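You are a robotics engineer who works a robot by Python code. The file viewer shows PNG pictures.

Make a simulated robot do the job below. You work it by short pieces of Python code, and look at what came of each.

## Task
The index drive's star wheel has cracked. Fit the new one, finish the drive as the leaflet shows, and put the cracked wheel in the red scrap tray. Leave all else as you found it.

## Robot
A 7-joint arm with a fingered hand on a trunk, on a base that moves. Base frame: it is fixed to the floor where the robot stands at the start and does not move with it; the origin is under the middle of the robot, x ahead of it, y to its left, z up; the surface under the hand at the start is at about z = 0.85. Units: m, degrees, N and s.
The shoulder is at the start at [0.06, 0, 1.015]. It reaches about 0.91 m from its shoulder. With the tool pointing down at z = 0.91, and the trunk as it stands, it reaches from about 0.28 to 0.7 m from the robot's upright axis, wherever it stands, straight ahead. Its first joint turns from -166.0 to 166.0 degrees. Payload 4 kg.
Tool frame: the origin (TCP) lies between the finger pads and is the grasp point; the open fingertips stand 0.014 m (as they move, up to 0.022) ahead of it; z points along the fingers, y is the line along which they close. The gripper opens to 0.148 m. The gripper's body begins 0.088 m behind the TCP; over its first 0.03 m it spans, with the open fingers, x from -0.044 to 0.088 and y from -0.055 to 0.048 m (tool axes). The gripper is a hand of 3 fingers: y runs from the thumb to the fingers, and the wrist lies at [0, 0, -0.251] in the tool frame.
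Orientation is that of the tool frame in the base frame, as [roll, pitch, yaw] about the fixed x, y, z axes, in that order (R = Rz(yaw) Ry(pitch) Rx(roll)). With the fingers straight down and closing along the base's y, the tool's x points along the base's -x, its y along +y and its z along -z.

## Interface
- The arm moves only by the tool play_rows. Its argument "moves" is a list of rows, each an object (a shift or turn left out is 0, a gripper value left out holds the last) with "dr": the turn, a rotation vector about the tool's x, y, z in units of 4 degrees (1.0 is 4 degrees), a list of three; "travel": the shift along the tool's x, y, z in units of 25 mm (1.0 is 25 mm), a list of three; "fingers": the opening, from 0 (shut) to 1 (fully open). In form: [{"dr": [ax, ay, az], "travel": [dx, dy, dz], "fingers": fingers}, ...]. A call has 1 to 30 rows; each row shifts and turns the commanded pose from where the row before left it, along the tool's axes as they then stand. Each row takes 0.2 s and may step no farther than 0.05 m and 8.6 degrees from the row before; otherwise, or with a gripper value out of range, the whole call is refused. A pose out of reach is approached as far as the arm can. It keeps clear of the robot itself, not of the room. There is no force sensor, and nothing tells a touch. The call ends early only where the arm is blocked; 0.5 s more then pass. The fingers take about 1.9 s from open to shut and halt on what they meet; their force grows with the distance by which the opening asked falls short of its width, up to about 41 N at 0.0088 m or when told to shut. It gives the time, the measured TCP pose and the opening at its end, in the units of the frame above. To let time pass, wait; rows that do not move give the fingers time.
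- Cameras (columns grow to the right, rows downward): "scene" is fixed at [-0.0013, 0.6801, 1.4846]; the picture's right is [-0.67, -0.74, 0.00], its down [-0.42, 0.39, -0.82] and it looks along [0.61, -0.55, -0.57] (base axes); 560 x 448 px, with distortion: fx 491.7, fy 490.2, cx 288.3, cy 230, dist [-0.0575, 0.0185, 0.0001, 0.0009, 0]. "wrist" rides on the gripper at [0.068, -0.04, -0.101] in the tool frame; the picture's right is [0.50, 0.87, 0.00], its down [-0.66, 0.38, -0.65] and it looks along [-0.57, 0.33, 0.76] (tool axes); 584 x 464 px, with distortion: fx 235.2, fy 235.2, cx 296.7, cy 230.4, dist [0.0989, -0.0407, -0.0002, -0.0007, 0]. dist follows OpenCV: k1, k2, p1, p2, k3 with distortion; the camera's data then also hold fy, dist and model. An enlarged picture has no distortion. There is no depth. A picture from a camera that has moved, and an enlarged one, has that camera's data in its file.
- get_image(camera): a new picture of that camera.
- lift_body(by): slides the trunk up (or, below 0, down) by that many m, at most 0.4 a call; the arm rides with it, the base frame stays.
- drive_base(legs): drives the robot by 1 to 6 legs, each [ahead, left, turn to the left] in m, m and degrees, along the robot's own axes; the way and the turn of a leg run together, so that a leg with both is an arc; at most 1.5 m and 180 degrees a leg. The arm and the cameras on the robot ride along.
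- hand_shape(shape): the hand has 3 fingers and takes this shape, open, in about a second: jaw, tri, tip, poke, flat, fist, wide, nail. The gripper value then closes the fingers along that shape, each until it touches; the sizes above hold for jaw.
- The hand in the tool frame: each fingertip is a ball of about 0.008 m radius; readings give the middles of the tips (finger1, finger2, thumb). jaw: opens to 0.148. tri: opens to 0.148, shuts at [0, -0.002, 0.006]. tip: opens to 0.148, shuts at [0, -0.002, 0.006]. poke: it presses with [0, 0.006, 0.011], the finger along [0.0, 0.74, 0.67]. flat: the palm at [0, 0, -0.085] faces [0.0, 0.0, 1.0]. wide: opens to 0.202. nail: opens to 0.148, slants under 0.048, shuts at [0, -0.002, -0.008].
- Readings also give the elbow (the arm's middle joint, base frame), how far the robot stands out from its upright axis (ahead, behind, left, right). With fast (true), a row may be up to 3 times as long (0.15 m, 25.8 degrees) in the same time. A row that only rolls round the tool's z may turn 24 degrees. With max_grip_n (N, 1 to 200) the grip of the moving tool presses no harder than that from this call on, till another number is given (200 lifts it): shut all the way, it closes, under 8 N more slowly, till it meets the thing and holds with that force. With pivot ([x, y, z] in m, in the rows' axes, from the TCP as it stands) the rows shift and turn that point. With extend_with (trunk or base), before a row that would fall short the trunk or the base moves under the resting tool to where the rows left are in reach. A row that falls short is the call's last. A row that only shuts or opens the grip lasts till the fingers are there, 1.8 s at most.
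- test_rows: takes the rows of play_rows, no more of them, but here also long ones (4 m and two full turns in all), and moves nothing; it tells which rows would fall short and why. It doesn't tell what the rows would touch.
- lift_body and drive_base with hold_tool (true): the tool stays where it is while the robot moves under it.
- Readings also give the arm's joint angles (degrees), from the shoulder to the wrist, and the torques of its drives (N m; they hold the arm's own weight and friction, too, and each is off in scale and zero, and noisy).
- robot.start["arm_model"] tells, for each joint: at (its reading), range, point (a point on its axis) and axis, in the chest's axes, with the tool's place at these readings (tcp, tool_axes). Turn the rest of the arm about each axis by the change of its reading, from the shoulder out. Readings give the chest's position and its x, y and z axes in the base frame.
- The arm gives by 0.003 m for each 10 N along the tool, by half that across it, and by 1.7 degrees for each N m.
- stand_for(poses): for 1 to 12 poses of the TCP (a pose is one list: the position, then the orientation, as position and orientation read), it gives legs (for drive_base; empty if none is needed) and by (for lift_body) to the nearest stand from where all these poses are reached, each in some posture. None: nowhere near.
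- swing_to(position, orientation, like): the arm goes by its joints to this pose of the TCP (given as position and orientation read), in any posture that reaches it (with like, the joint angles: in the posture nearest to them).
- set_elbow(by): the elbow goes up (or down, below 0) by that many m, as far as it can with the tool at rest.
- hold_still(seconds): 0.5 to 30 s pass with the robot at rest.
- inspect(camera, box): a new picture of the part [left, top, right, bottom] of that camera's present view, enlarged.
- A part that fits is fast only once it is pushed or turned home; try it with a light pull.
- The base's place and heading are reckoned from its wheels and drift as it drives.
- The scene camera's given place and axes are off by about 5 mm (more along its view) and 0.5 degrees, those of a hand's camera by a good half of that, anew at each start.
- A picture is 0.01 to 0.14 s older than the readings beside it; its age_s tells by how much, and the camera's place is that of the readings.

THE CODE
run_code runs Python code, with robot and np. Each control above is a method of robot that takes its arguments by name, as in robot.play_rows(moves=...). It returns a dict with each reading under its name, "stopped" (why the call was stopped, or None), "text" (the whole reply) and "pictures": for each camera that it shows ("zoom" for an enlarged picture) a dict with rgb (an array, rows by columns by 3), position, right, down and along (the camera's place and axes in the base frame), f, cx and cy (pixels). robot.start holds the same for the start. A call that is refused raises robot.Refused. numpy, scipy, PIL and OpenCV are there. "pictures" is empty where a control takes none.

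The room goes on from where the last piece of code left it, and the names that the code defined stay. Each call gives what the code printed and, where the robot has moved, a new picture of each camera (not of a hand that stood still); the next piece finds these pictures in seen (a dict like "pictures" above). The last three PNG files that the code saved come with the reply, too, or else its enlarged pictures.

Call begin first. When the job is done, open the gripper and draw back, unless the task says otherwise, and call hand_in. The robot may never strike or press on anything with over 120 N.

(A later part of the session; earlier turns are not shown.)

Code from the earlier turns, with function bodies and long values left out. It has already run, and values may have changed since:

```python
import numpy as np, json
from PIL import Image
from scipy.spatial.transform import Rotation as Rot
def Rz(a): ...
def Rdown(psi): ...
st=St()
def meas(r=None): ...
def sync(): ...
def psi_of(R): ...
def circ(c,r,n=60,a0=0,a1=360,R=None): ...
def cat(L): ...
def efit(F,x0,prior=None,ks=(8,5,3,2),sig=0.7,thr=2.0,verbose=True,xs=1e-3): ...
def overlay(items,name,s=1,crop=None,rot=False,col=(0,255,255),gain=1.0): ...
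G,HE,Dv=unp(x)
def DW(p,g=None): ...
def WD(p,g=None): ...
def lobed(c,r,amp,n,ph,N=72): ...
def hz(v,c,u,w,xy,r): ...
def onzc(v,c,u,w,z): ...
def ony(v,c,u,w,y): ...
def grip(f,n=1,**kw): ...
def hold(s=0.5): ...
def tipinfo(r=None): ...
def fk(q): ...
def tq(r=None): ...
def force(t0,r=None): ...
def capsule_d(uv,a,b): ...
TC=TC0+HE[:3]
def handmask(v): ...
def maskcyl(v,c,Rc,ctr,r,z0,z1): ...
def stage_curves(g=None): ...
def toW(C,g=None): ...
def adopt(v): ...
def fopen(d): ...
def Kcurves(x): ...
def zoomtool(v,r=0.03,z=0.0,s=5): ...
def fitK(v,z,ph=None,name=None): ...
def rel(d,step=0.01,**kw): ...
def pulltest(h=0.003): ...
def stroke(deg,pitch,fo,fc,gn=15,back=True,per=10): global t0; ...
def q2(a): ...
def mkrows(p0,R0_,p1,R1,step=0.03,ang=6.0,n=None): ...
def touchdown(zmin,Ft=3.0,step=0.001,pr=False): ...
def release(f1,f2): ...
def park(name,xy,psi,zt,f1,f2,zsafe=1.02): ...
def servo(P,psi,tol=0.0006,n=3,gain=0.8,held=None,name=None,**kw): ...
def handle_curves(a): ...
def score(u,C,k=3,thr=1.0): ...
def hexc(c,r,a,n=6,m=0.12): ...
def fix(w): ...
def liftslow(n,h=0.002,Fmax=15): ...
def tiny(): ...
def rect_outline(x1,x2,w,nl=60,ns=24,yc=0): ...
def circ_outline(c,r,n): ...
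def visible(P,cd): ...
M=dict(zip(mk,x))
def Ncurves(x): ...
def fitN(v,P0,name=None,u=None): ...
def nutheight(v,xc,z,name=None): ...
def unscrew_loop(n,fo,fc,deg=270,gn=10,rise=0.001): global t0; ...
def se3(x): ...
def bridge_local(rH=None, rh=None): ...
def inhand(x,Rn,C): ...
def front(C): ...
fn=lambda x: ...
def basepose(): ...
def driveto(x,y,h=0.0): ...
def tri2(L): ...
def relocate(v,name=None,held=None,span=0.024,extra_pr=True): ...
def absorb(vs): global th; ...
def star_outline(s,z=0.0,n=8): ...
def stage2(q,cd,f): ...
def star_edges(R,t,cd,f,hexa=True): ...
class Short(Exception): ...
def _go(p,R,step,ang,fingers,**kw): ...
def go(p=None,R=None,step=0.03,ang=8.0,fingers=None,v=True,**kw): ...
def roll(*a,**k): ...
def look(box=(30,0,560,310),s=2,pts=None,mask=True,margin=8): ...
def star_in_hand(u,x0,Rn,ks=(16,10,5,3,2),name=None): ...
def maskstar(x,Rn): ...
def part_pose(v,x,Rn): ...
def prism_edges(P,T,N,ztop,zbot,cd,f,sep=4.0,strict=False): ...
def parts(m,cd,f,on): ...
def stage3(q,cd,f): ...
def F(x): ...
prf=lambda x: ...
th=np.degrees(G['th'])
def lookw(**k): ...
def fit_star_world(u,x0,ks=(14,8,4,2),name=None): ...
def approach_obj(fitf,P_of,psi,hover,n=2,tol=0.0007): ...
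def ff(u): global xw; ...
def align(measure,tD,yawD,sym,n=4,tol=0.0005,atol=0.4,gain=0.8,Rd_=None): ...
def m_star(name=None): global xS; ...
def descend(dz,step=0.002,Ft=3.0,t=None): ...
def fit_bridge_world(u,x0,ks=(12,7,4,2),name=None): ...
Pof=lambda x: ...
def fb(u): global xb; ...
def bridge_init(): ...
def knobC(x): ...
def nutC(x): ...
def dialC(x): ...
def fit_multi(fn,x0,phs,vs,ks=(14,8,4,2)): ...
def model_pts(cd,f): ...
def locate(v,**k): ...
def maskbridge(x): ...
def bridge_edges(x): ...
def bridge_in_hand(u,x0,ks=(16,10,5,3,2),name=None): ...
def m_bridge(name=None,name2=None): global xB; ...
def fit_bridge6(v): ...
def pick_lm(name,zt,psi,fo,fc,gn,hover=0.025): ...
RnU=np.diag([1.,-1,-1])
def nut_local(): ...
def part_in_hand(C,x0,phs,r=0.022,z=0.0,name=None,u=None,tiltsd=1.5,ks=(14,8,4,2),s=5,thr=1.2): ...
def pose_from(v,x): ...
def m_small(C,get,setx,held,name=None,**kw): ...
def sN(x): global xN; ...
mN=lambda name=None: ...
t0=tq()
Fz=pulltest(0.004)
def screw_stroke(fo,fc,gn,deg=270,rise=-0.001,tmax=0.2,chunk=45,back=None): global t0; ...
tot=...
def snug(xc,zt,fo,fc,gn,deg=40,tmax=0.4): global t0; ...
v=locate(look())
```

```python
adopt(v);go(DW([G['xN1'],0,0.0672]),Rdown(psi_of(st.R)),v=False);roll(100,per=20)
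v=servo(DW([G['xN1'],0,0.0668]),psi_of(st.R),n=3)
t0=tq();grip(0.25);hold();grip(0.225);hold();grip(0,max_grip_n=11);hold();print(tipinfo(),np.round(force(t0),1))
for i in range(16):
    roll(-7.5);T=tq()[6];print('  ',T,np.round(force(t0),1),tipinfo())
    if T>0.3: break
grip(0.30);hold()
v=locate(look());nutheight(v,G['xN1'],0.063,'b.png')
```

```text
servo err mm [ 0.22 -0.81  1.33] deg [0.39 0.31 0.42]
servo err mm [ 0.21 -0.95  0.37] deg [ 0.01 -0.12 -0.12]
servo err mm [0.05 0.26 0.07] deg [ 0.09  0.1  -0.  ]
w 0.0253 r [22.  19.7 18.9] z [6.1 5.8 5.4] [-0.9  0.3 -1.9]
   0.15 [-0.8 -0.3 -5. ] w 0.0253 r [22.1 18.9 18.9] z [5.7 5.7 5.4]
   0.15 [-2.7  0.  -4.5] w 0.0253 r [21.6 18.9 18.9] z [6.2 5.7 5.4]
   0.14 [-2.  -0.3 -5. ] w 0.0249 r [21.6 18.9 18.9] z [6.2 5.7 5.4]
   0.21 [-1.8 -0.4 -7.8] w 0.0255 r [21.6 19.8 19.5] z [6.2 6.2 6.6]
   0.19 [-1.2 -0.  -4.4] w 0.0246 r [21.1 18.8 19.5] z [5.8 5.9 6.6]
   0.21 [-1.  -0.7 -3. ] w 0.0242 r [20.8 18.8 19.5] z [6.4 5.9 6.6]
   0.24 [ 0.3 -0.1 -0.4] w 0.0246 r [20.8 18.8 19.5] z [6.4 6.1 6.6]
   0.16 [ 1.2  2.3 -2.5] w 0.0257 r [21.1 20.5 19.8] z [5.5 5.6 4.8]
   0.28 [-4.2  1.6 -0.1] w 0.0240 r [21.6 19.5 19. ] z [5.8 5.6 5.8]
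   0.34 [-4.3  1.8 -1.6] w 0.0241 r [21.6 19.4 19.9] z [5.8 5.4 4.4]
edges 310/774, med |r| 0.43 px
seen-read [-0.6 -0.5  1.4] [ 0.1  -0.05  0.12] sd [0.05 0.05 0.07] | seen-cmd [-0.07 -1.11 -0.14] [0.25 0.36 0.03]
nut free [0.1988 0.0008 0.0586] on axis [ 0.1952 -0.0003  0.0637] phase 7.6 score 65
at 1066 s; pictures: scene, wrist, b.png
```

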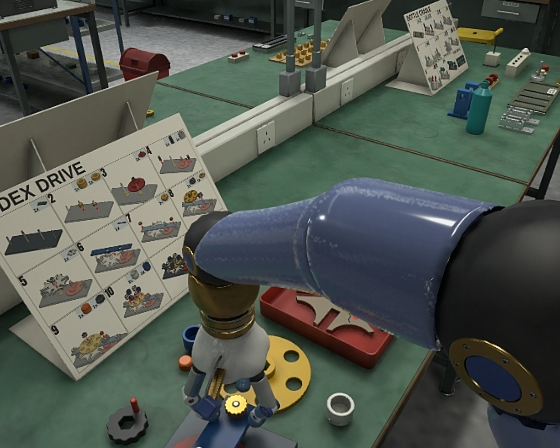

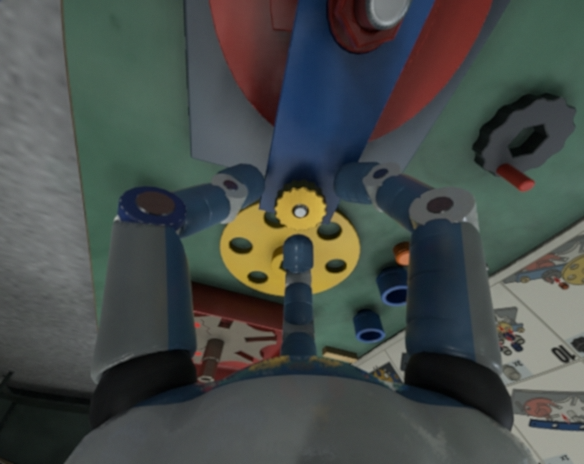

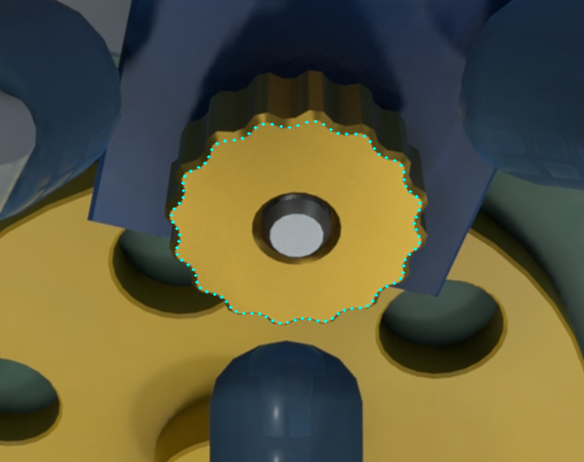

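```python
def track_tight(C,x0,period,fo,fc,gn,n=8,step=5,tmax=0.45,phs=None):
    global t0
    t0=tq();grip(fc+0.025);hold();grip(fc);hold();grip(0,max_grip_n=gn);hold();print(tipinfo())
    x=part_in_hand(C,x0,np.radians(np.arange(0,period,period/4)));p0=x[5];tot=0
    for i in range(n):
        roll(-step);hold();T=tq()[6];tot+=step;xi=x.copy()
        x=part_in_hand(C,xi,[x[5],x[5]+np.radians(step)],ks=(6,4,2))
        print('   hand %.0f  part %.1f  torque %.2f'%(tot,tot-np.degrees(x[5]-p0),T),np.round(force(t0),1),tipinfo())
        if T>tmax: break
    grip(fo);hold()
adopt(v);roll(60,per=20);v=servo(DW([G['xN1'],0,0.0662]),psi_of(st.R),n=2)
track_tight(nut_local(),[0,0,0.003,0,0,0],22.5,0.30,0.225,15)
tiny()
```

```text
servo err mm [ 0.77  1.41 -0.16] deg [0.07 0.15 0.2 ]
servo err mm [0.08 0.59 0.  ] deg [0.08 0.15 0.23]
w 0.0260 r [21.  19.4 19.6] z [6.2 5.5 5.1]
in hand [-0.84  1.65  5.55] [-1.5  2.5  8.2] score 28
in hand [0.46 0.5  4.17] [-0.8  0.3 12.4] score 31
   hand 5  part 0.8  torque 0.08 [ 0.7 -1.8 -7.1] w 0.0259 r [20.9 19.4 20.7] z [6.4 5.5 5.5]
in hand [ 1.82 -0.18  2.61] [ 0.2 -0.1 16.3] score 31
   hand 10  part 1.9  torque 0.16 [-0.8 -0.8 -5.4] w 0.0257 r [21.4 18.9 19.3] z [5.6 5.2 4.5]
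in hand [ 1.43 -0.09  2.76] [-0.1  0.3 20.8] score 32
   hand 15  part 2.4  torque 0.34 [-2.8 -1.9 -5.2] w 0.0256 r [21.4 19.6 19.3] z [5.6 5.2 4.5]
in hand [0.18 0.32 3.87] [-0.8  0.  19.7] score 29
   hand 20  part 8.6  torque 0.33 [-0.9 -2.1 -4.8] w 0.0254 r [21.1 19.6 19.3] z [6.8 6.1 4.5]
in hand [-1.08  0.95  6.73] [ 0.6 -1.3 22. ] score 29
   hand 25  part 11.2  torque 0.33 [-0.3 -0.1 -3.6] w 0.0262 r [20.8 19.1 20.5] z [4.7 5.2 5.2]
in hand [-1.63  1.09  8.36] [-3.2 -0.4 24.9] score 23
   hand 30  part 13.4  torque 0.31 [ 3.5  0.2 -4.6] w 0.0256 r [21.  18.3 21.7] z [6.1 4.8 6.1]
in hand [ 0.4  -0.34  5.05] [-4.7 -3.7 30.5] score 20
   hand 35  part 12.7  torque 0.21 [ 2.1 -1.8 -4.3] w 0.0264 r [20.4 18.3 21.7] z [4.5 4.8 6.1]
in hand [-1.16  0.05  7.98] [-2.7 -2.6 33.1] score 23
   hand 40  part 15.1  torque 0.23 [ 1.1 -1.7 -3.4] w 0.0262 r [20.4 18.  21.7] z [6.2 4.7 6.1]
at 1084 s; pictures: scene, wrist
```

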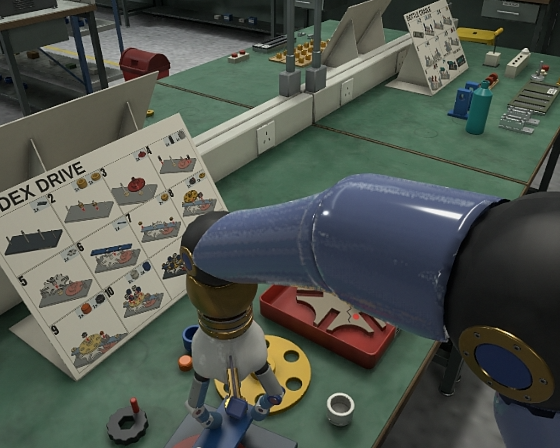

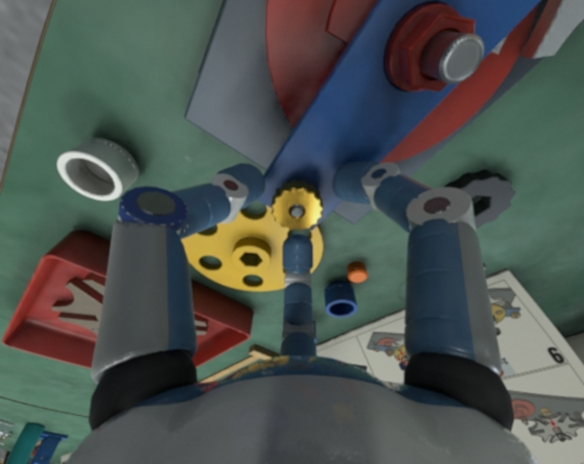

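```python
rel([0,0,0.02],step=0.007);rel([0,0,0.04],step=0.02);st.r=robot.set_elbow(by=0.03);print(st.r['joint angles']);sync()
pick_lm('n2',0.0012,-7.7,0.27,0.23,6)
xN=part_in_hand(nut_local(),[0,0,0.002,0,0,0],np.radians([0,6,11,17]))
go([st.p[0],st.p[1],1.01],v=False);go(DW([G['xN2'],0,0.145]),-7.7,v=False);go(DW([G['xN2'],0,0.095]),v=False)
align(mN(),[G['xN2'],0,0.088],0,None,n=2,atol=0.6)
v,R_,t_=align(mN('a.png'),[G['xN2'],0,0.0815],0,None,n=5,tol=0.0005,atol=0.6)
ok=descend(0.018,0.0015,Ft=2.5)
hold();v,R_,t_=mN()();print(WD(t_))
u=zoomtool(v,0.025);Image.fromarray(u['rgb']).save('b.png')
```

```text
[-39.7, 13.8, -37.7, 102.4, 9.1, 67.2, -29.5]
servo err mm [-0.69  1.25 -6.49] deg [-0.19  0.05  0.17]
servo err mm [ 0.55  0.4  -1.81] deg [-0.29 -0.24 -0.12]
servo err mm [ 1.59 -1.61 -2.4 ] deg [-0.09 -0.41 -0.17]
servo err mm [ 0.36  0.57 -0.53] deg [-0.08 -0.29 -0.1 ]
servo err mm [-1.03  0.38 -0.21] deg [ 0.2  -0.   -0.12]
w 0.0308 r [20.4 19.5 22. ] z [4.8 5.  4.9] [ 0.5 -0.5 -1.5]
w 0.0294 r [20.4 19.5 22.3] z [4.8 5.  6.3]
in hand [-1.09 -0.56  3.13] [-0.9  1.7 18.6] score 29
in hand [-0.73 -0.92  2.55] [-2.1  1.  19.7] score 29
part err mm (drive axes) [-0.33  0.57 -3.14] deg [-1.13 -0.58 -0.01]
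in hand [ 0.56 -1.05  0.48] [ 0.1 -0.5 19.9] score 30
part err mm (drive axes) [ 1.09  0.79 -1.03] deg [ 1.    0.45 -0.  ]
in hand [ 0.72 -1.07  0.22] [ 0.3 -0.8 20. ] score 30
part err mm (drive axes) [ 1.15  0.95 -7.85] deg [ 1.16  0.44 -0.01]
in hand [ 0.73 -1.05  0.18] [ 0.5 -0.8 19.9] score 31
part err mm (drive axes) [-1.12  0.17 -0.49] deg [ 0.3   0.11 -0.  ]
in hand [-0.14 -0.71  1.18] [ 0.2 -0.6 18.9] score 31
part err mm (drive axes) [-0.08 -0.51  0.42] deg [ 0.1   0.04 -0.  ]
in hand [ 0.14 -0.91  0.72] [ 0.4 -1.  18.6] score 31
part err mm (drive axes) [ 1.13  0.01 -0.09] deg [ 0.34  0.06 -0.  ]
in hand [ 0.04 -0.85  0.86] [ 0.4 -0.7 18.9] score 32
part err mm (drive axes) [-0.1   0.25  0.41] deg [ 0.23  0.06 -0.  ]
   0.9438 [0.2166 0.7543 0.9449] [ 0.2  0.9 -0.7] 0.0292
   0.9423 [0.2148 0.756  0.9425] [-0.3  0.2  0.1] 0.0295
   0.9408 [0.2143 0.7554 0.9411] [-0.   0.4 -0.1] 0.0295
   0.9393 [0.2143 0.7556 0.9406] [-0.2  0.3 -0.3] 0.0295
   0.9378 [0.2164 0.7548 0.9395] [-0.8  1.3 -0.7] 0.0295
   0.9363 [0.2159 0.7547 0.9374] [-0.4  0.5 -0.1] 0.0298
   0.9348 [0.2148 0.7546 0.9349] [-0.6  0.3 -0.5] 0.0298
   0.9333 [0.2141 0.7552 0.9328] [-0.4  0.3 -2.3] 0.0298
   0.9318 [0.2142 0.755  0.9323] [-1.5  1.6  0.6] 0.0305
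   0.9303 [0.2158 0.7538 0.9329] [-0.4  0.9  2.1] 0.0307
   0.9288 [0.2156 0.7538 0.9324] [-0.4  1.1  4.6] 0.031
in hand [ 1.   -1.54 -1.02] [ 0.3 -0.7 19.9] score 34
[-0.1145 -0.0011  0.0682]
at 1118 s; pictures: scene, wrist, a.png, b.png
```

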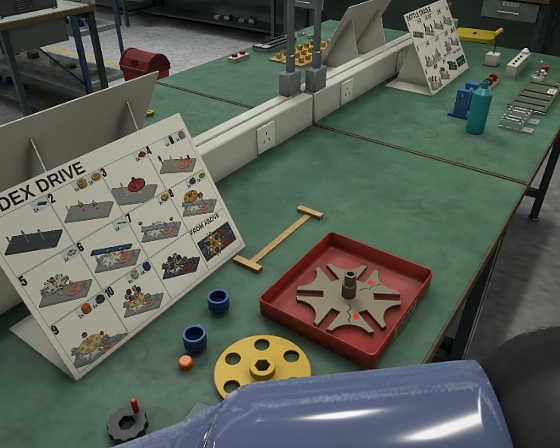

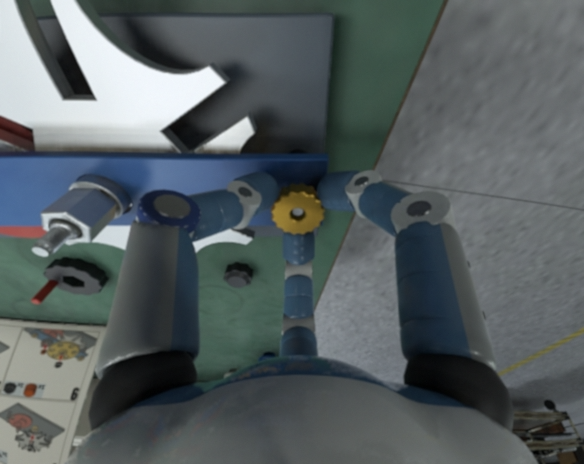

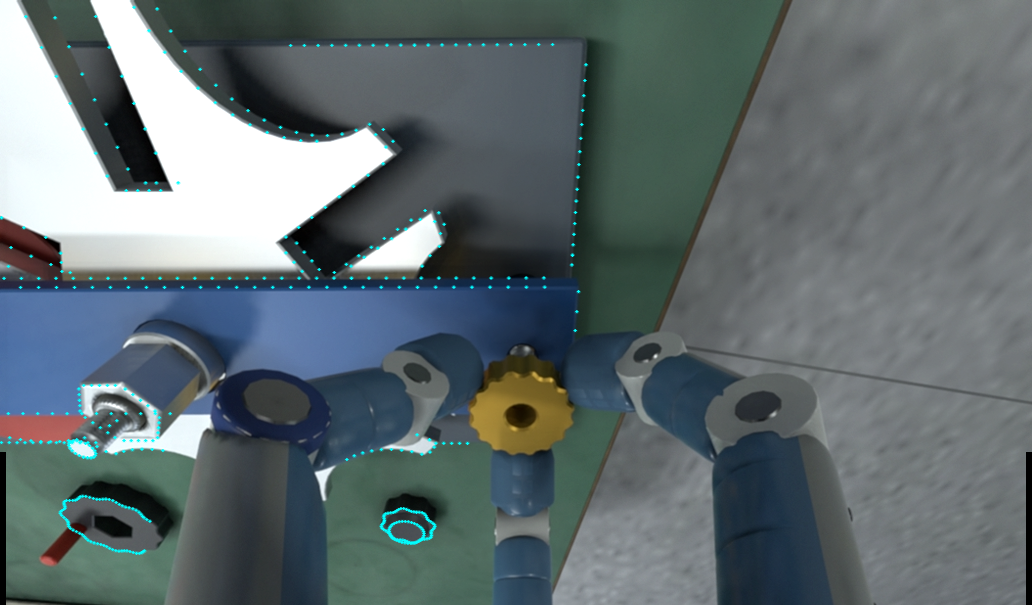

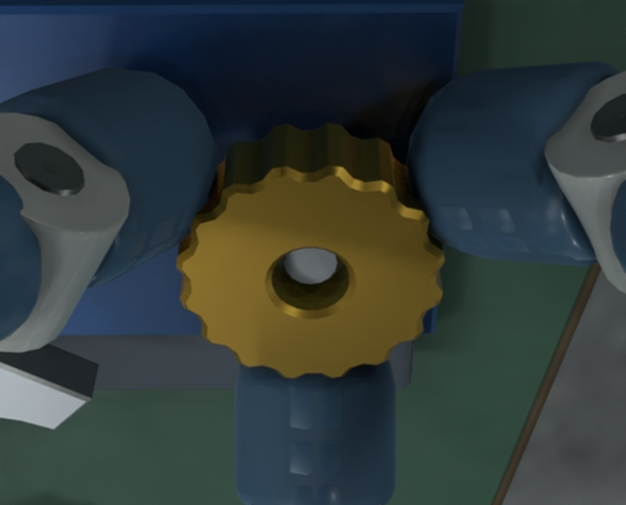

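```python
grip(0,max_grip_n=9);t0=tq()
roll(-162,per=8);print(meas()[0],np.round(force(t0),1),tq()[6])
rel([0,0,0.002]);Fz=pulltest(0.004);rel([0,0,-0.003])
assert Fz<-4
tot=162
def restand(xc,z):
    hold();v=locate(look(),pr=False);adopt(v);go(DW([xc,0,z]),Rdown(psi_of(st.R)),v=False);return v
for k in range(6):
    grip(0.30);zn=0.0684-tot/360*0.00125
    restand(G['xN2'],max(zn+0.002,0.0668))
    d,tight=screw_stroke(0.30,0.235,10,chunk=22.5 if k>2 else 45,tmax=0.2,rise=-0.001 if zn>0.0655 else 0);tot+=d;print(tot,tight)
    if tight: break
print(st.r['joint angles'],st.r['elbow'])
grip(0.30);hold();v=locate(look());nutheight(v,G['xN2'],0.063,'b.png');print(tot,WD(v['p']))
```

```text
[0.2143 0.7526 0.9318] [-6.6 -1.  -1.1] 0.02
pull: F -8.1 dz 1.0 w 0.0294 r [19.8 20.4 21.2] z [5.4 5.3 5.1]
stroke torques [np.float64(0.0), np.float64(0.03), np.float64(0.03), np.float64(0.07), np.float64(-0.02), np.float64(-0.02)] z 0.9318 [-5.9 -2.9 -0.8] w 0.0252 r [20.1 20.2 20.5] z [6.  5.5 5.1]
432.0 False
stroke torques [np.float64(-0.01), np.float64(-0.02), np.float64(0.06), np.float64(0.03), np.float64(-0.04), np.float64(0.01)] z 0.9332 [-6.  -0.2 -0.8] w 0.0254 r [20.7 19.4 19.3] z [6.7 5.1 5.1]
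702.0 False
stroke torques [np.float64(0.02), np.float64(0.01), np.float64(0.06), np.float64(0.03), np.float64(0.0), np.float64(-0.01)] z 0.9332 [-10.   -1.3  -3.7] w 0.0260 r [20.8 20.7 19.4] z [5.8 6.3 4.3]
972.0 False
stroke torques [np.float64(-0.03), np.float64(0.02), np.float64(0.06), np.float64(0.02), np.float64(0.01), np.float64(-0.02), np.float64(0.0), np.float64(0.05), np.float64(-0.01), np.float64(-0.01), np.float64(0.06), np.float64(0.0)] z 0.9323 [-3.5 -0.7  1.1] w 0.0244 r [20.3 19.3 20.7] z [6.4 5.3 6.1]
1242.0 False
stroke torques [np.float64(0.05), np.float64(0.03), np.float64(0.02), np.float64(0.06), np.float64(0.02), np.float64(0.02), np.float64(0.0), np.float64(0.03), np.float64(0.03), np.float64(0.05), np.float64(0.08), np.float64(0.19)] z 0.9324 [-4.7  2.9 -3. ] w 0.0241 r [20.3 21.4 18.2] z [4.7 5.7 6.4]
1512.0 False
stroke torques [np.float64(0.12), np.float64(0.28)] z 0.9303 [-2.7 -0.7 -2.7] w 0.0255 r [21.  20.  20.9] z [5.7 6.5 5.1]
1557.0 True
[-55.7, 19.6, -7.1, 102.2, 3.2, 58.2, -99.7] [0.0135, 0.5352, 1.3203]
edges 238/641, med |r| 0.65 px
seen-read [-0.3 -0.4  0.3] [ 0.17  0.02 -0.08] sd [0.07 0.1  0.12] | seen-cmd [-0.22 -0.26 -0.24] [ 0.46  0.07 -0.19]
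nut free [-0.1143 -0.0008  0.0631] on axis [-0.1145 -0.0006  0.0627] phase 0.3 score 66
1557.0 [-0.1142 -0.0002  0.0667]
at 1227 s; pictures: scene, wrist, b.png
```

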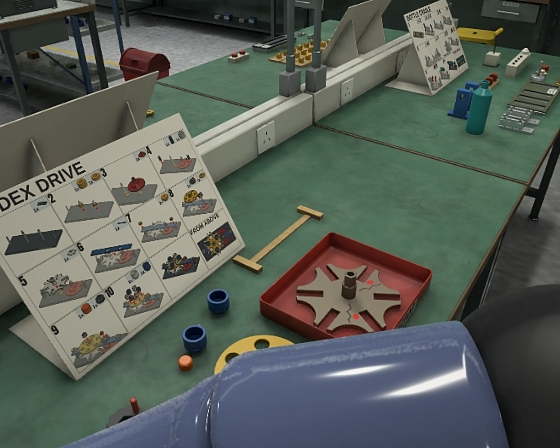

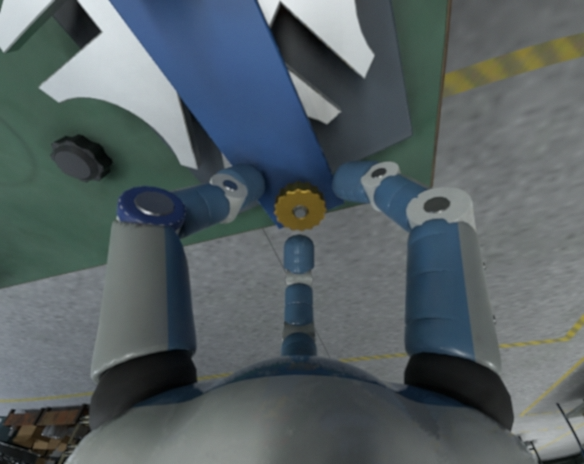

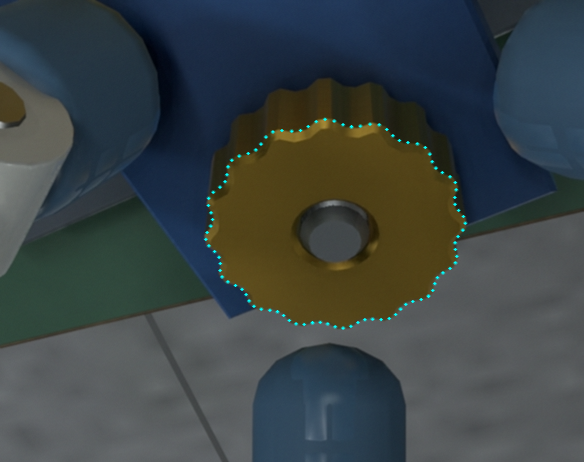

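```python
adopt(v);go(DW([G['xN2'],0,0.0660]),Rdown(psi_of(st.R)),v=False)
track_tight(nut_local(),[0,0,0.003,0,0,0],22.5,0.30,0.225,15,n=8)
v=locate(look());nutheight(v,G['xN2'],0.063,'b.png');adopt(v)
rel([0,0,0.02],step=0.007);rel([0,0,0.06],step=0.02);st.on['nuts']=True
```

```text
w 0.0259 r [20.  19.8 20.4] z [5.7 5.3 5.1]
in hand [ 0.97 -0.96  1.35] [ 0.7 -0.5 12.1] score 31
in hand [ 1.03 -0.62  1.74] [ 0.3  0.4 16.4] score 30
   hand 5  part 0.7  torque 0.07 [-1.  -0.6 -2.5] w 0.0260 r [20.6 18.5 20.7] z [6.  5.4 4.5]
in hand [ 1.38 -0.63  1.72] [ 0.1  0.2 21. ] score 33
   hand 10  part 1.1  torque 0.15 [-1.   0.  -2.7] w 0.0258 r [21.3 18.9 20.7] z [6.3 4.5 4.5]
in hand [ 1.48 -0.47  1.78] [ 0.1  0.4 23.8] score 31
   hand 15  part 3.3  torque 0.28 [-2.6  1.  -3.3] w 0.0255 r [21.6 18.2 20.7] z [6.6 6.2 4.5]
in hand [ 1.74 -0.9   1.65] [ 0.4 -0.1 23.2] score 29
   hand 20  part 8.8  torque 0.30 [-2.9  1.  -2.8] w 0.0253 r [20.3 19.6 20.7] z [5.9 6.4 4.5]
in hand [ 1.5  -1.14  1.62] [ 0.3 -0.  23.7] score 31
   hand 25  part 13.4  torque 0.33 [ 0.8  2.6 -2.7] w 0.0259 r [20.3 19.3 20.7] z [5.9 5.9 4.5]
in hand [ 1.82 -1.57  1.75] [ 0.1  0.2 26.2] score 32
   hand 30  part 15.9  torque 0.33 [-0.4  1.  -2.6] w 0.0257 r [21.3 17.9 20.7] z [5.6 5.  5.7]
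in hand [ 1.55 -1.44  1.8 ] [-0.   0.2 26.8] score 33
   hand 35  part 20.3  torque 0.34 [ 1.3  2.5 -2.6] w 0.0261 r [21.3 17.9 20.7] z [5.6 5.  5.7]
in hand [ 1.42 -1.89  1.96] [ 0.2 -0.  29.7] score 30
   hand 40  part 22.4  torque 0.32 [-1.8 -0.3 -1.8] w 0.0261 r [19.9 17.9 20.8] z [5.6 5.  6.4]
edges 199/963, med |r| 0.52 px
seen-read [ 0.5 -0.  -0.2] [ 0.11 -0.23  0.09] sd [0.08 0.08 0.11] | seen-cmd [ 0.18  2.01 -0.77] [-0.02 -0.15  0.16]
nut free [-0.1145 -0.0007  0.0624] on axis [-0.1147 -0.0002  0.0617] phase 2.0 score 64
at 1245 s; pictures: scene, wrist, b.png
```

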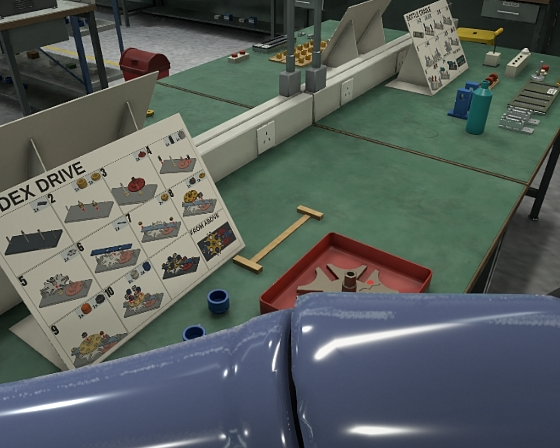

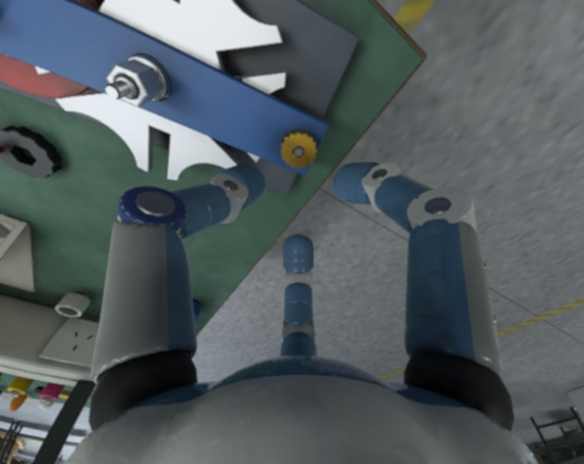

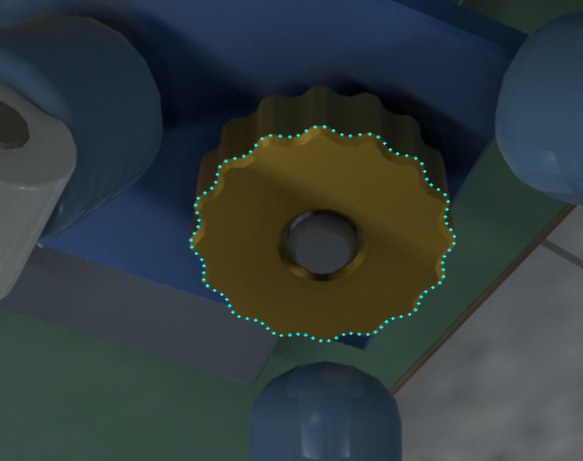

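```python
def hex_angle(v,xc,z,r,a0,name=None):
    u=look(pts=[DW([xc+a,b,zz]) for a in(-.018,.018) for b in(-.018,.018) for zz in(z-0.012,z+0.015)],s=6,margin=2);u['cam']=v['cam'];best=None
    fn=lambda x:toW(hexc([x[0],x[1],z],x[2],x[3],8,0.15))
    for a in a0+np.radians([-8,-4,0,4,8]):
        x=efit(lambda x:[(u,*u['cam'],*fn(x))],[xc,0,r,a],lambda x:(x[:3]-[xc,0,r])/0.0005,ks=(10,6,3,2),verbose=False);sc=score(u,fn(x),3,2)
        if best is None or sc>best[0]: best=(sc,x)
    x=best[1];print('hex',x[:3],'angle %.1f'%np.degrees(x[3]),round(best[0]))
    if name: overlay([(u,*u['cam'],fn(x)[0])],name,1.3,gain=1.4)
    return x
go([st.p[0],st.p[1],1.02],v=False)
go(DW([0.11,0.04,0.145]),-7.7,fingers=0.7,v=False);hold();v=locate(look());hD=hex_angle(v,G['xO'],0.0705,0.0113,np.radians(-4),'a.png');adopt(v)
go(DW([0.0,0.04,0.145]),-7.7,v=False);hold();v=locate(look());hS=hex_angle(v,0,0.0800,0.0113,np.radians(0),'b.png');adopt(v);print(np.degrees(G['sa']))
```

```text
edges 614/982, med |r| 0.49 px
seen-read [-1.1  0.6  0.5] [-0.   -0.04  0.07] sd [0.08 0.08 0.06] | seen-cmd [-0.85 -1.39  1.9 ] [-0.17  0.29  0.08]
hex [ 0.1104 -0.0005  0.0112] angle -3.0 37
edges 557/942, med |r| 0.51 px
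seen-read [-0.3  0.2  1.7] [ 0.07 -0.14  0.02] sd [0.07 0.08 0.09] | seen-cmd [0.28 1.59 0.04] [ 0.17 -0.14  0.03]
hex [-0.0003 -0.0006  0.0111] angle 2.9 44
29.63956860323064
at 1250 s; pictures: scene, wrist, a.png, b.png
```

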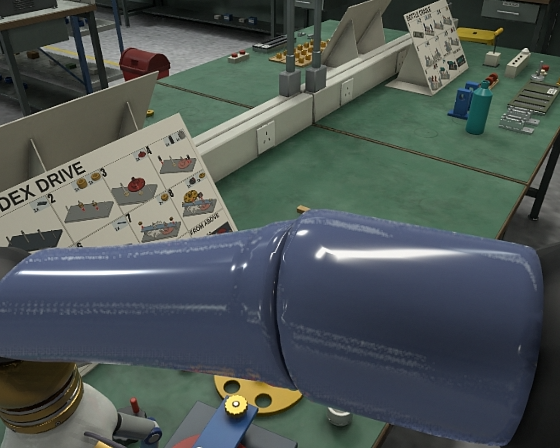

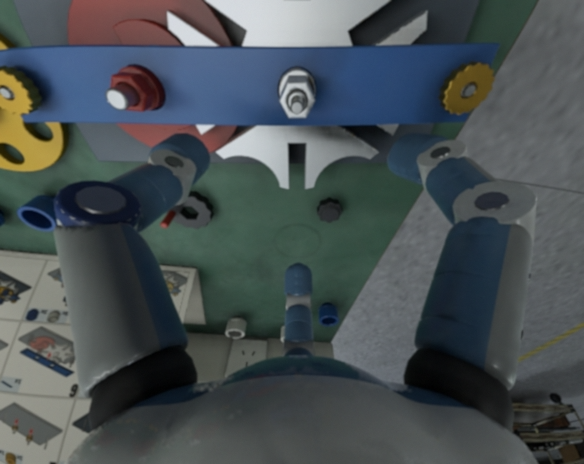

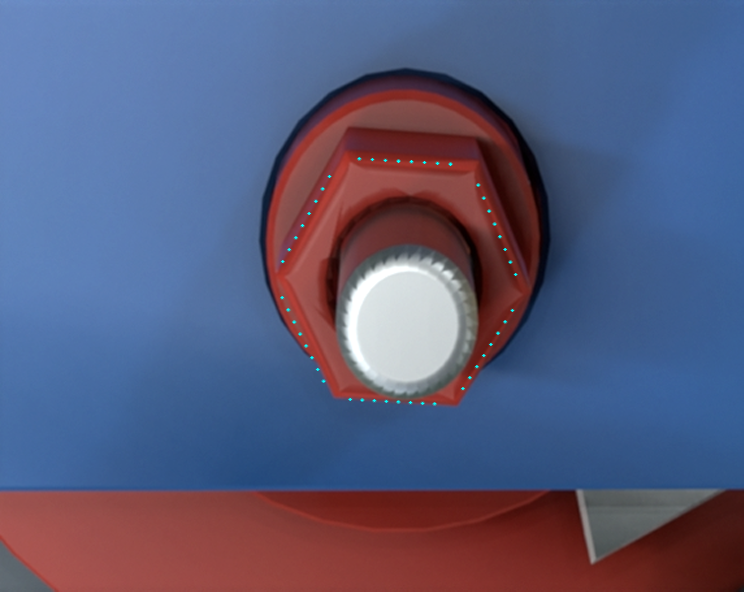

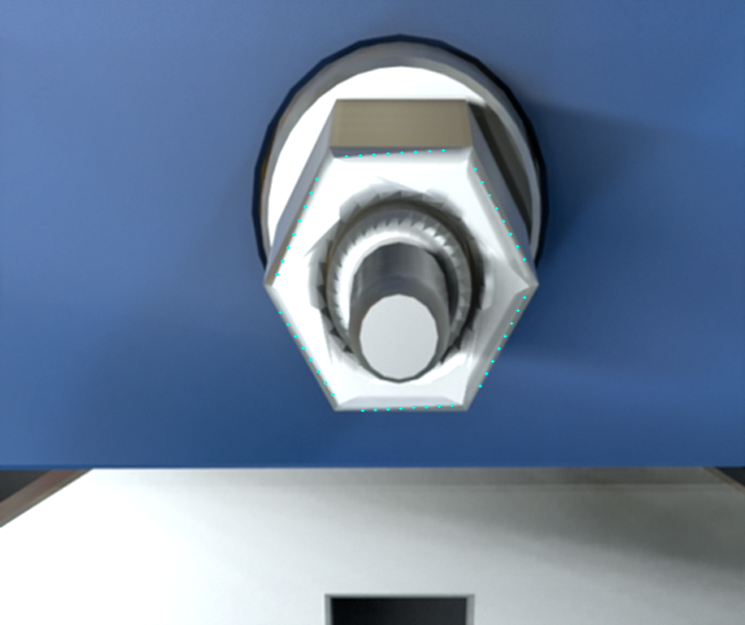

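```python
def knob_local():
    return cat([lobed([0,0,0],0.0278,0.0022,12,np.radians(3.7),120),hexc([0,0,0.0002],0.0127,0,6),circ([0.0208,0,0.0259],0.0043,20)])
psk=th+18.2
pick_lm('knob',0.0012,psk,0.47,0.41,10)
yaw_in=np.degrees(np.arctan2(*((Rdown(psk)@RnU).T@Rz(th-0.5)[:,0])[1::-1]));print(yaw_in)
xK=part_in_hand(knob_local(),[0,0,0.0026,0,0,0],np.radians(yaw_in+np.array([-4,0,4])),r=0.04,z=-0.005,name='a.png',s=4)
```

```text
servo err mm [ 0.83  5.39 -4.33] deg [-0.11  0.13  0.12]
servo err mm [ 0.14 -0.64 -0.43] deg [-0.12  0.14  0.12]
servo err mm [ 0.06 -1.07 -4.33] deg [-0.08  0.15  0.09]
servo err mm [-0.48 -1.12 -0.25] deg [ 0.37 -0.16  0.21]
servo err mm [ 0.08 -0.01 -0.59] deg [ 0.18 -0.14  0.03]
w 0.0512 r [33.4 34.  31.8] z [4.7 6.4 4.9] [ 1.5 -0.4 -1.2]
w 0.0508 r [32.9 34.  33.4] z [5.6 6.4 5.7]
161.29999999999998
in hand [-0.01  0.33  2.15] [ -0.5   1.1 161.3] score 85
at 1263 s; pictures: scene, wrist, a.png
```

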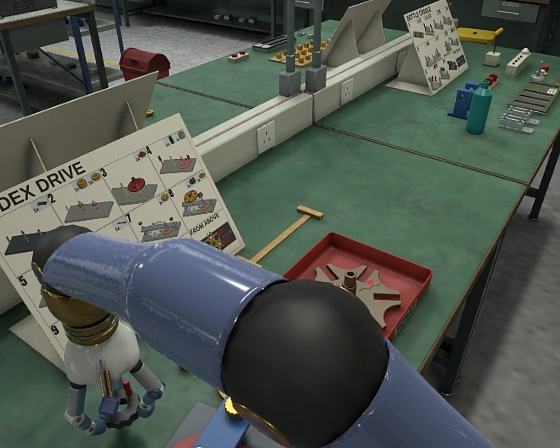

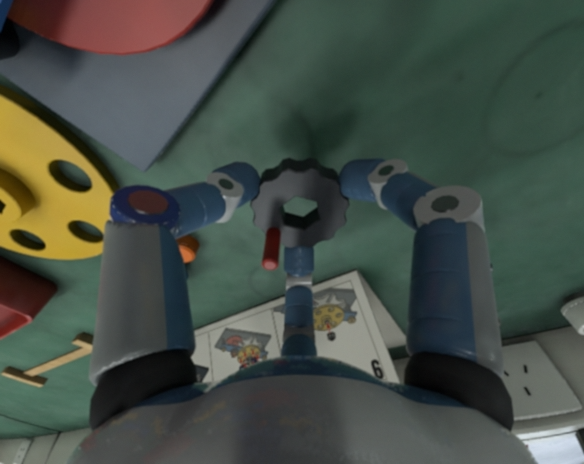

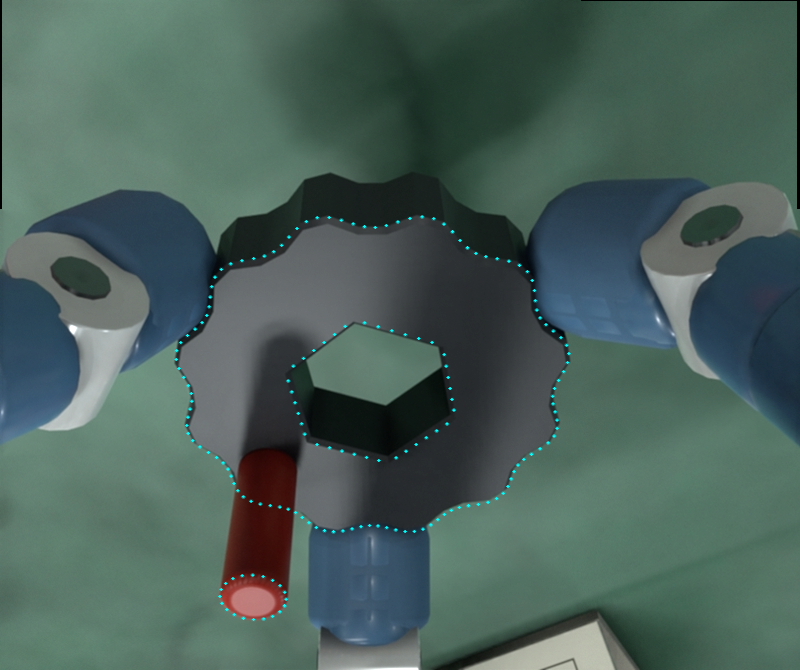

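```python
def sK(x):
    global xK
    xK=x
mK=lambda name=None:m_small(knob_local(),lambda:xK,sK,(0.031,-0.016,0.001),name,r=0.036,z=-0.005,s=4)
go([st.p[0],st.p[1],1.01],v=False);go(DW([G['xO'],0,0.145]),psk-2.5,v=False);go(DW([G['xO'],0,0.112]),v=False)
align(mK(),[0.1104,-0.0003,0.100],-3.0,360,n=3,atol=0.6,tol=0.001)
ok=descend(0.013,0.004,Ft=2.5)
v,R_,t_=align(mK('a.png'),[0.1104,-0.0003,0.0862],-3.0,360,n=5,tol=0.0004,atol=0.6)
ok=descend(0.019,0.0015,Ft=3.5)
hold();v,R_,t_=mK()();print(WD(t_),np.degrees(np.arctan2(R_[1,0],R_[0,0]))-th)
u=zoomtool(v,0.035,s=4);Image.fromarray(u['rgb']).save('b.png')
```

```text
in hand [-0.34 -0.08  1.95] [ -0.3   0.6 160.6] score 82
part err mm (drive axes) [-0.76 -0.64 -8.95] deg [-0.33  0.01  0.86]
in hand [-0.1  -0.13  1.99] [ -0.4   0.4 160.9] score 86
part err mm (drive axes) [-0.43 -0.74  0.26] deg [-0.34 -0.16 -0.07]
   0.9610 [0.3015 0.5473 0.9591] [ 1.1  0.5 -1.4] 0.0506
   0.9570 [0.2997 0.5476 0.9569] [ 1.1  0.3 -1.5] 0.0506
   0.9530 [0.3    0.5471 0.9523] [ 1.5  0.5 -1.7] 0.0506
in hand [-0.08 -0.14  1.99] [ -0.4   0.4 161. ] score 85
part err mm (drive axes) [ 0.91 -0.68  0.21] deg [-0.35 -0.15 -0.15]
in hand [-0.06 -0.16  1.95] [ -0.4   0.4 160.9] score 84
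part err mm (drive axes) [ 0.58  0.17 -0.48] deg [-0.34 -0.19 -0.12]
in hand [-0.08 -0.16  1.96] [ -0.4   0.4 160.9] score 85
part err mm (drive axes) [-0.64  0.56 -0.12] deg [-0.36 -0.15 -0.07]
in hand [-0.01 -0.33  1.96] [ -0.5   0.4 161.2] score 84
part err mm (drive axes) [-0.17 -0.25  0.23] deg [-0.42 -0.2  -0.41]
   0.9497 [0.3011 0.5469 0.9493] [ 0.7 -0.3 -0.1] 0.0507
   0.9482 [0.3008 0.5471 0.947 ] [ 1.7  1.  -0.9] 0.051
   0.9467 [0.3012 0.547  0.9468] [ 0.1  1.6 -0.4] 0.051
   0.9452 [0.3003 0.5447 0.9454] [-1.3  2.   1.7] 0.051
   0.9437 [0.3009 0.5447 0.9448] [-1.2  2.   1.2] 0.051
   0.9422 [0.3006 0.5456 0.9414] [ 0.6  0.7 -0.5] 0.051
   0.9407 [0.301  0.5454 0.9413] [-1.4  1.4  0.4] 0.051
   0.9392 [0.3014 0.5457 0.9401] [1.3 1.7 0.6] 0.0509
   0.9377 [0.3012 0.5446 0.9382] [ 1.5  0.7 -0.5] 0.0509
   0.9362 [0.3007 0.5447 0.9366] [1.2 0.3 0. ] 0.0509
   0.9347 [0.3006 0.5447 0.9362] [ 1.4 -0.1  1.9] 0.0509
   0.9332 [0.3005 0.5453 0.9346] [1.2 0.3 7.5] 0.0508
in hand [ 0.09 -0.37  1.21] [ -0.2   0.4 161. ] score 83
[ 0.1104 -0.0005  0.0707] -2.8082964902623786
at 1281 s; pictures: scene, wrist, a.png, b.png
```

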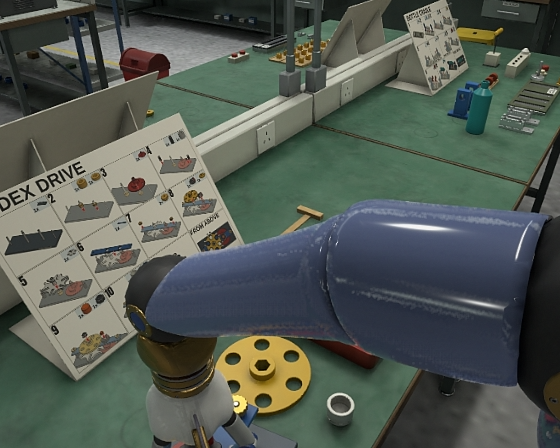

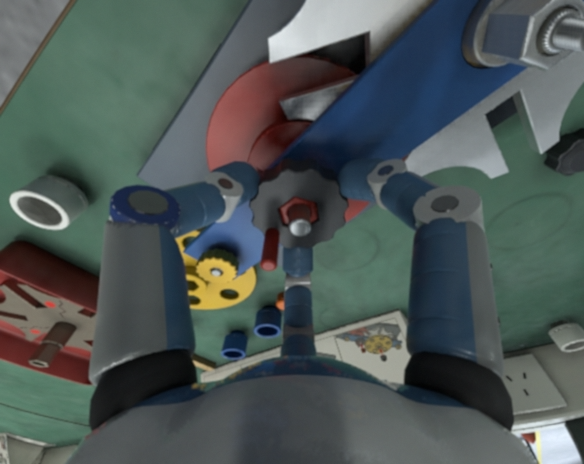

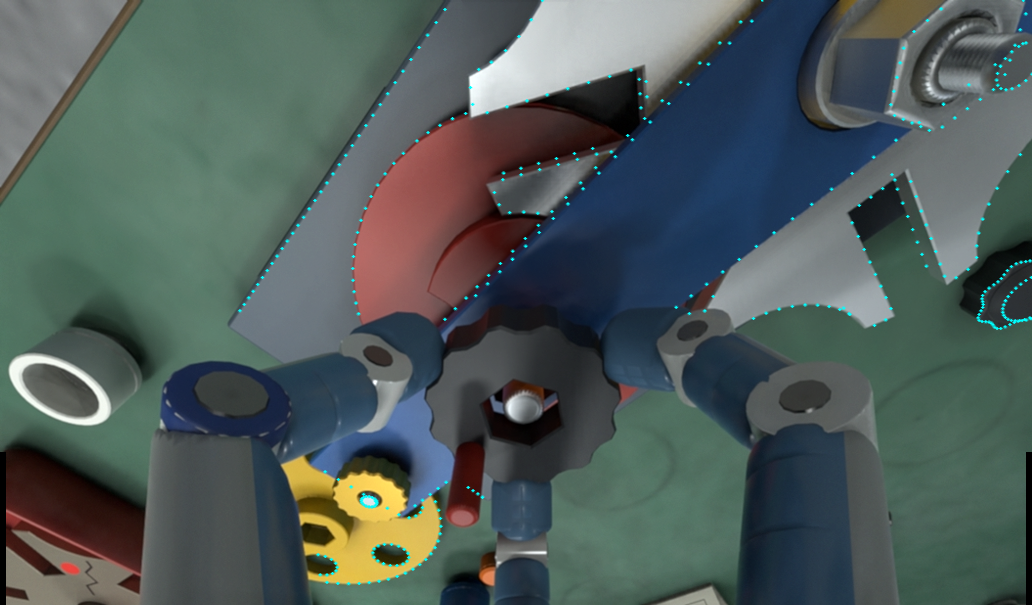

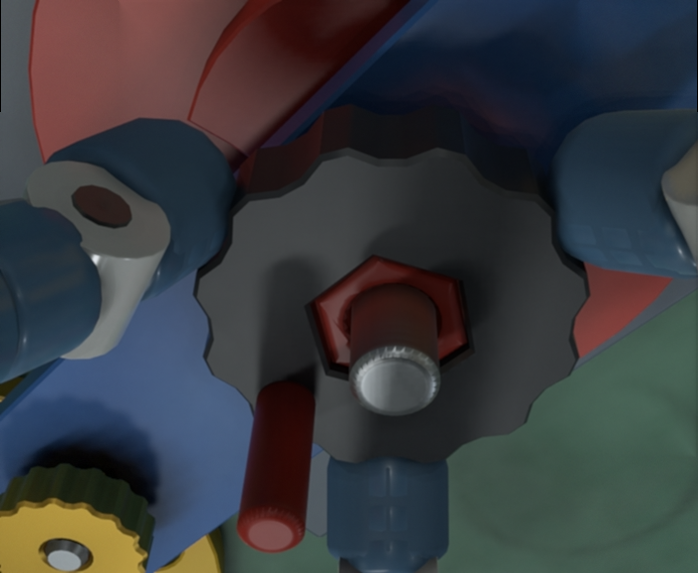

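```python
adopt(v);roll(2.8);release(0.39,0.48);rel([0,0,0.02],step=0.006);rel([0,0,0.04],step=0.02);st.on['knob']=True
psd=th+60-1.8
pick_lm('dial',0.0113,psd,0.37,0.30,12)
def dial_local(cl):
    P,T,k=prism_edges(*circ_outline([0,0],M['Rd'],100),0.0,-0.0088,cl,590,4.0);L=[(P[k],T[k])]
    for i in range(6):
        a=np.radians(30+60*i);L.append(circ([G['Rh']*np.cos(a),G['Rh']*np.sin(a),0],G['rh'],30))
    return cat(L)
def dial_in_hand(u,x0,ks=(12,8,4,2),name=None):
    R=RnU@Rot.from_rotvec([x0[3],x0[4],0]).as_matrix()@Rz(np.degrees(x0[5]))
    return part_in_hand(dial_local(R.T@(TC-x0[:3])),x0,[None],u=u,tiltsd=5,ks=ks,name=name,thr=2.0)
yaw_in=np.degrees(np.arctan2(*((Rdown(psd)@RnU).T@Rz(th-1.8)[:,0])[1::-1]));print(yaw_in)
u=look(s=2.5);xD=dial_in_hand(u,np.r_[0,0,0.0158,0,0,np.radians(yaw_in)],name='a.png')
```

```text
servo err mm [ 2.67 -2.19 -2.4 ] deg [ 0.33 -0.28 -0.27]
servo err mm [-0.27  0.47 -0.12] deg [ 0.31 -0.1  -0.24]
servo err mm [-1.51  0.91 -2.54] deg [ 0.29  0.28 -0.36]
servo err mm [-0.08  0.24 -0.29] deg [-0.39  0.34  0.17]
servo err mm [-0.77 -0.24 -0.07] deg [-0.24  0.09  0.2 ]
w 0.0351 r [25.7 24.7 24.8] z [5.7 5.  6.4] [-0.8  0.2 -0.5]
w 0.0346 r [25.7 24.1 24.8] z [5.7 6.3 6.4]
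120.00000000000001
in hand [ 0.5  -0.35 16.57] [  0.4   0.9 120.4] score 163
at 1300 s; pictures: scene, wrist, a.png
```

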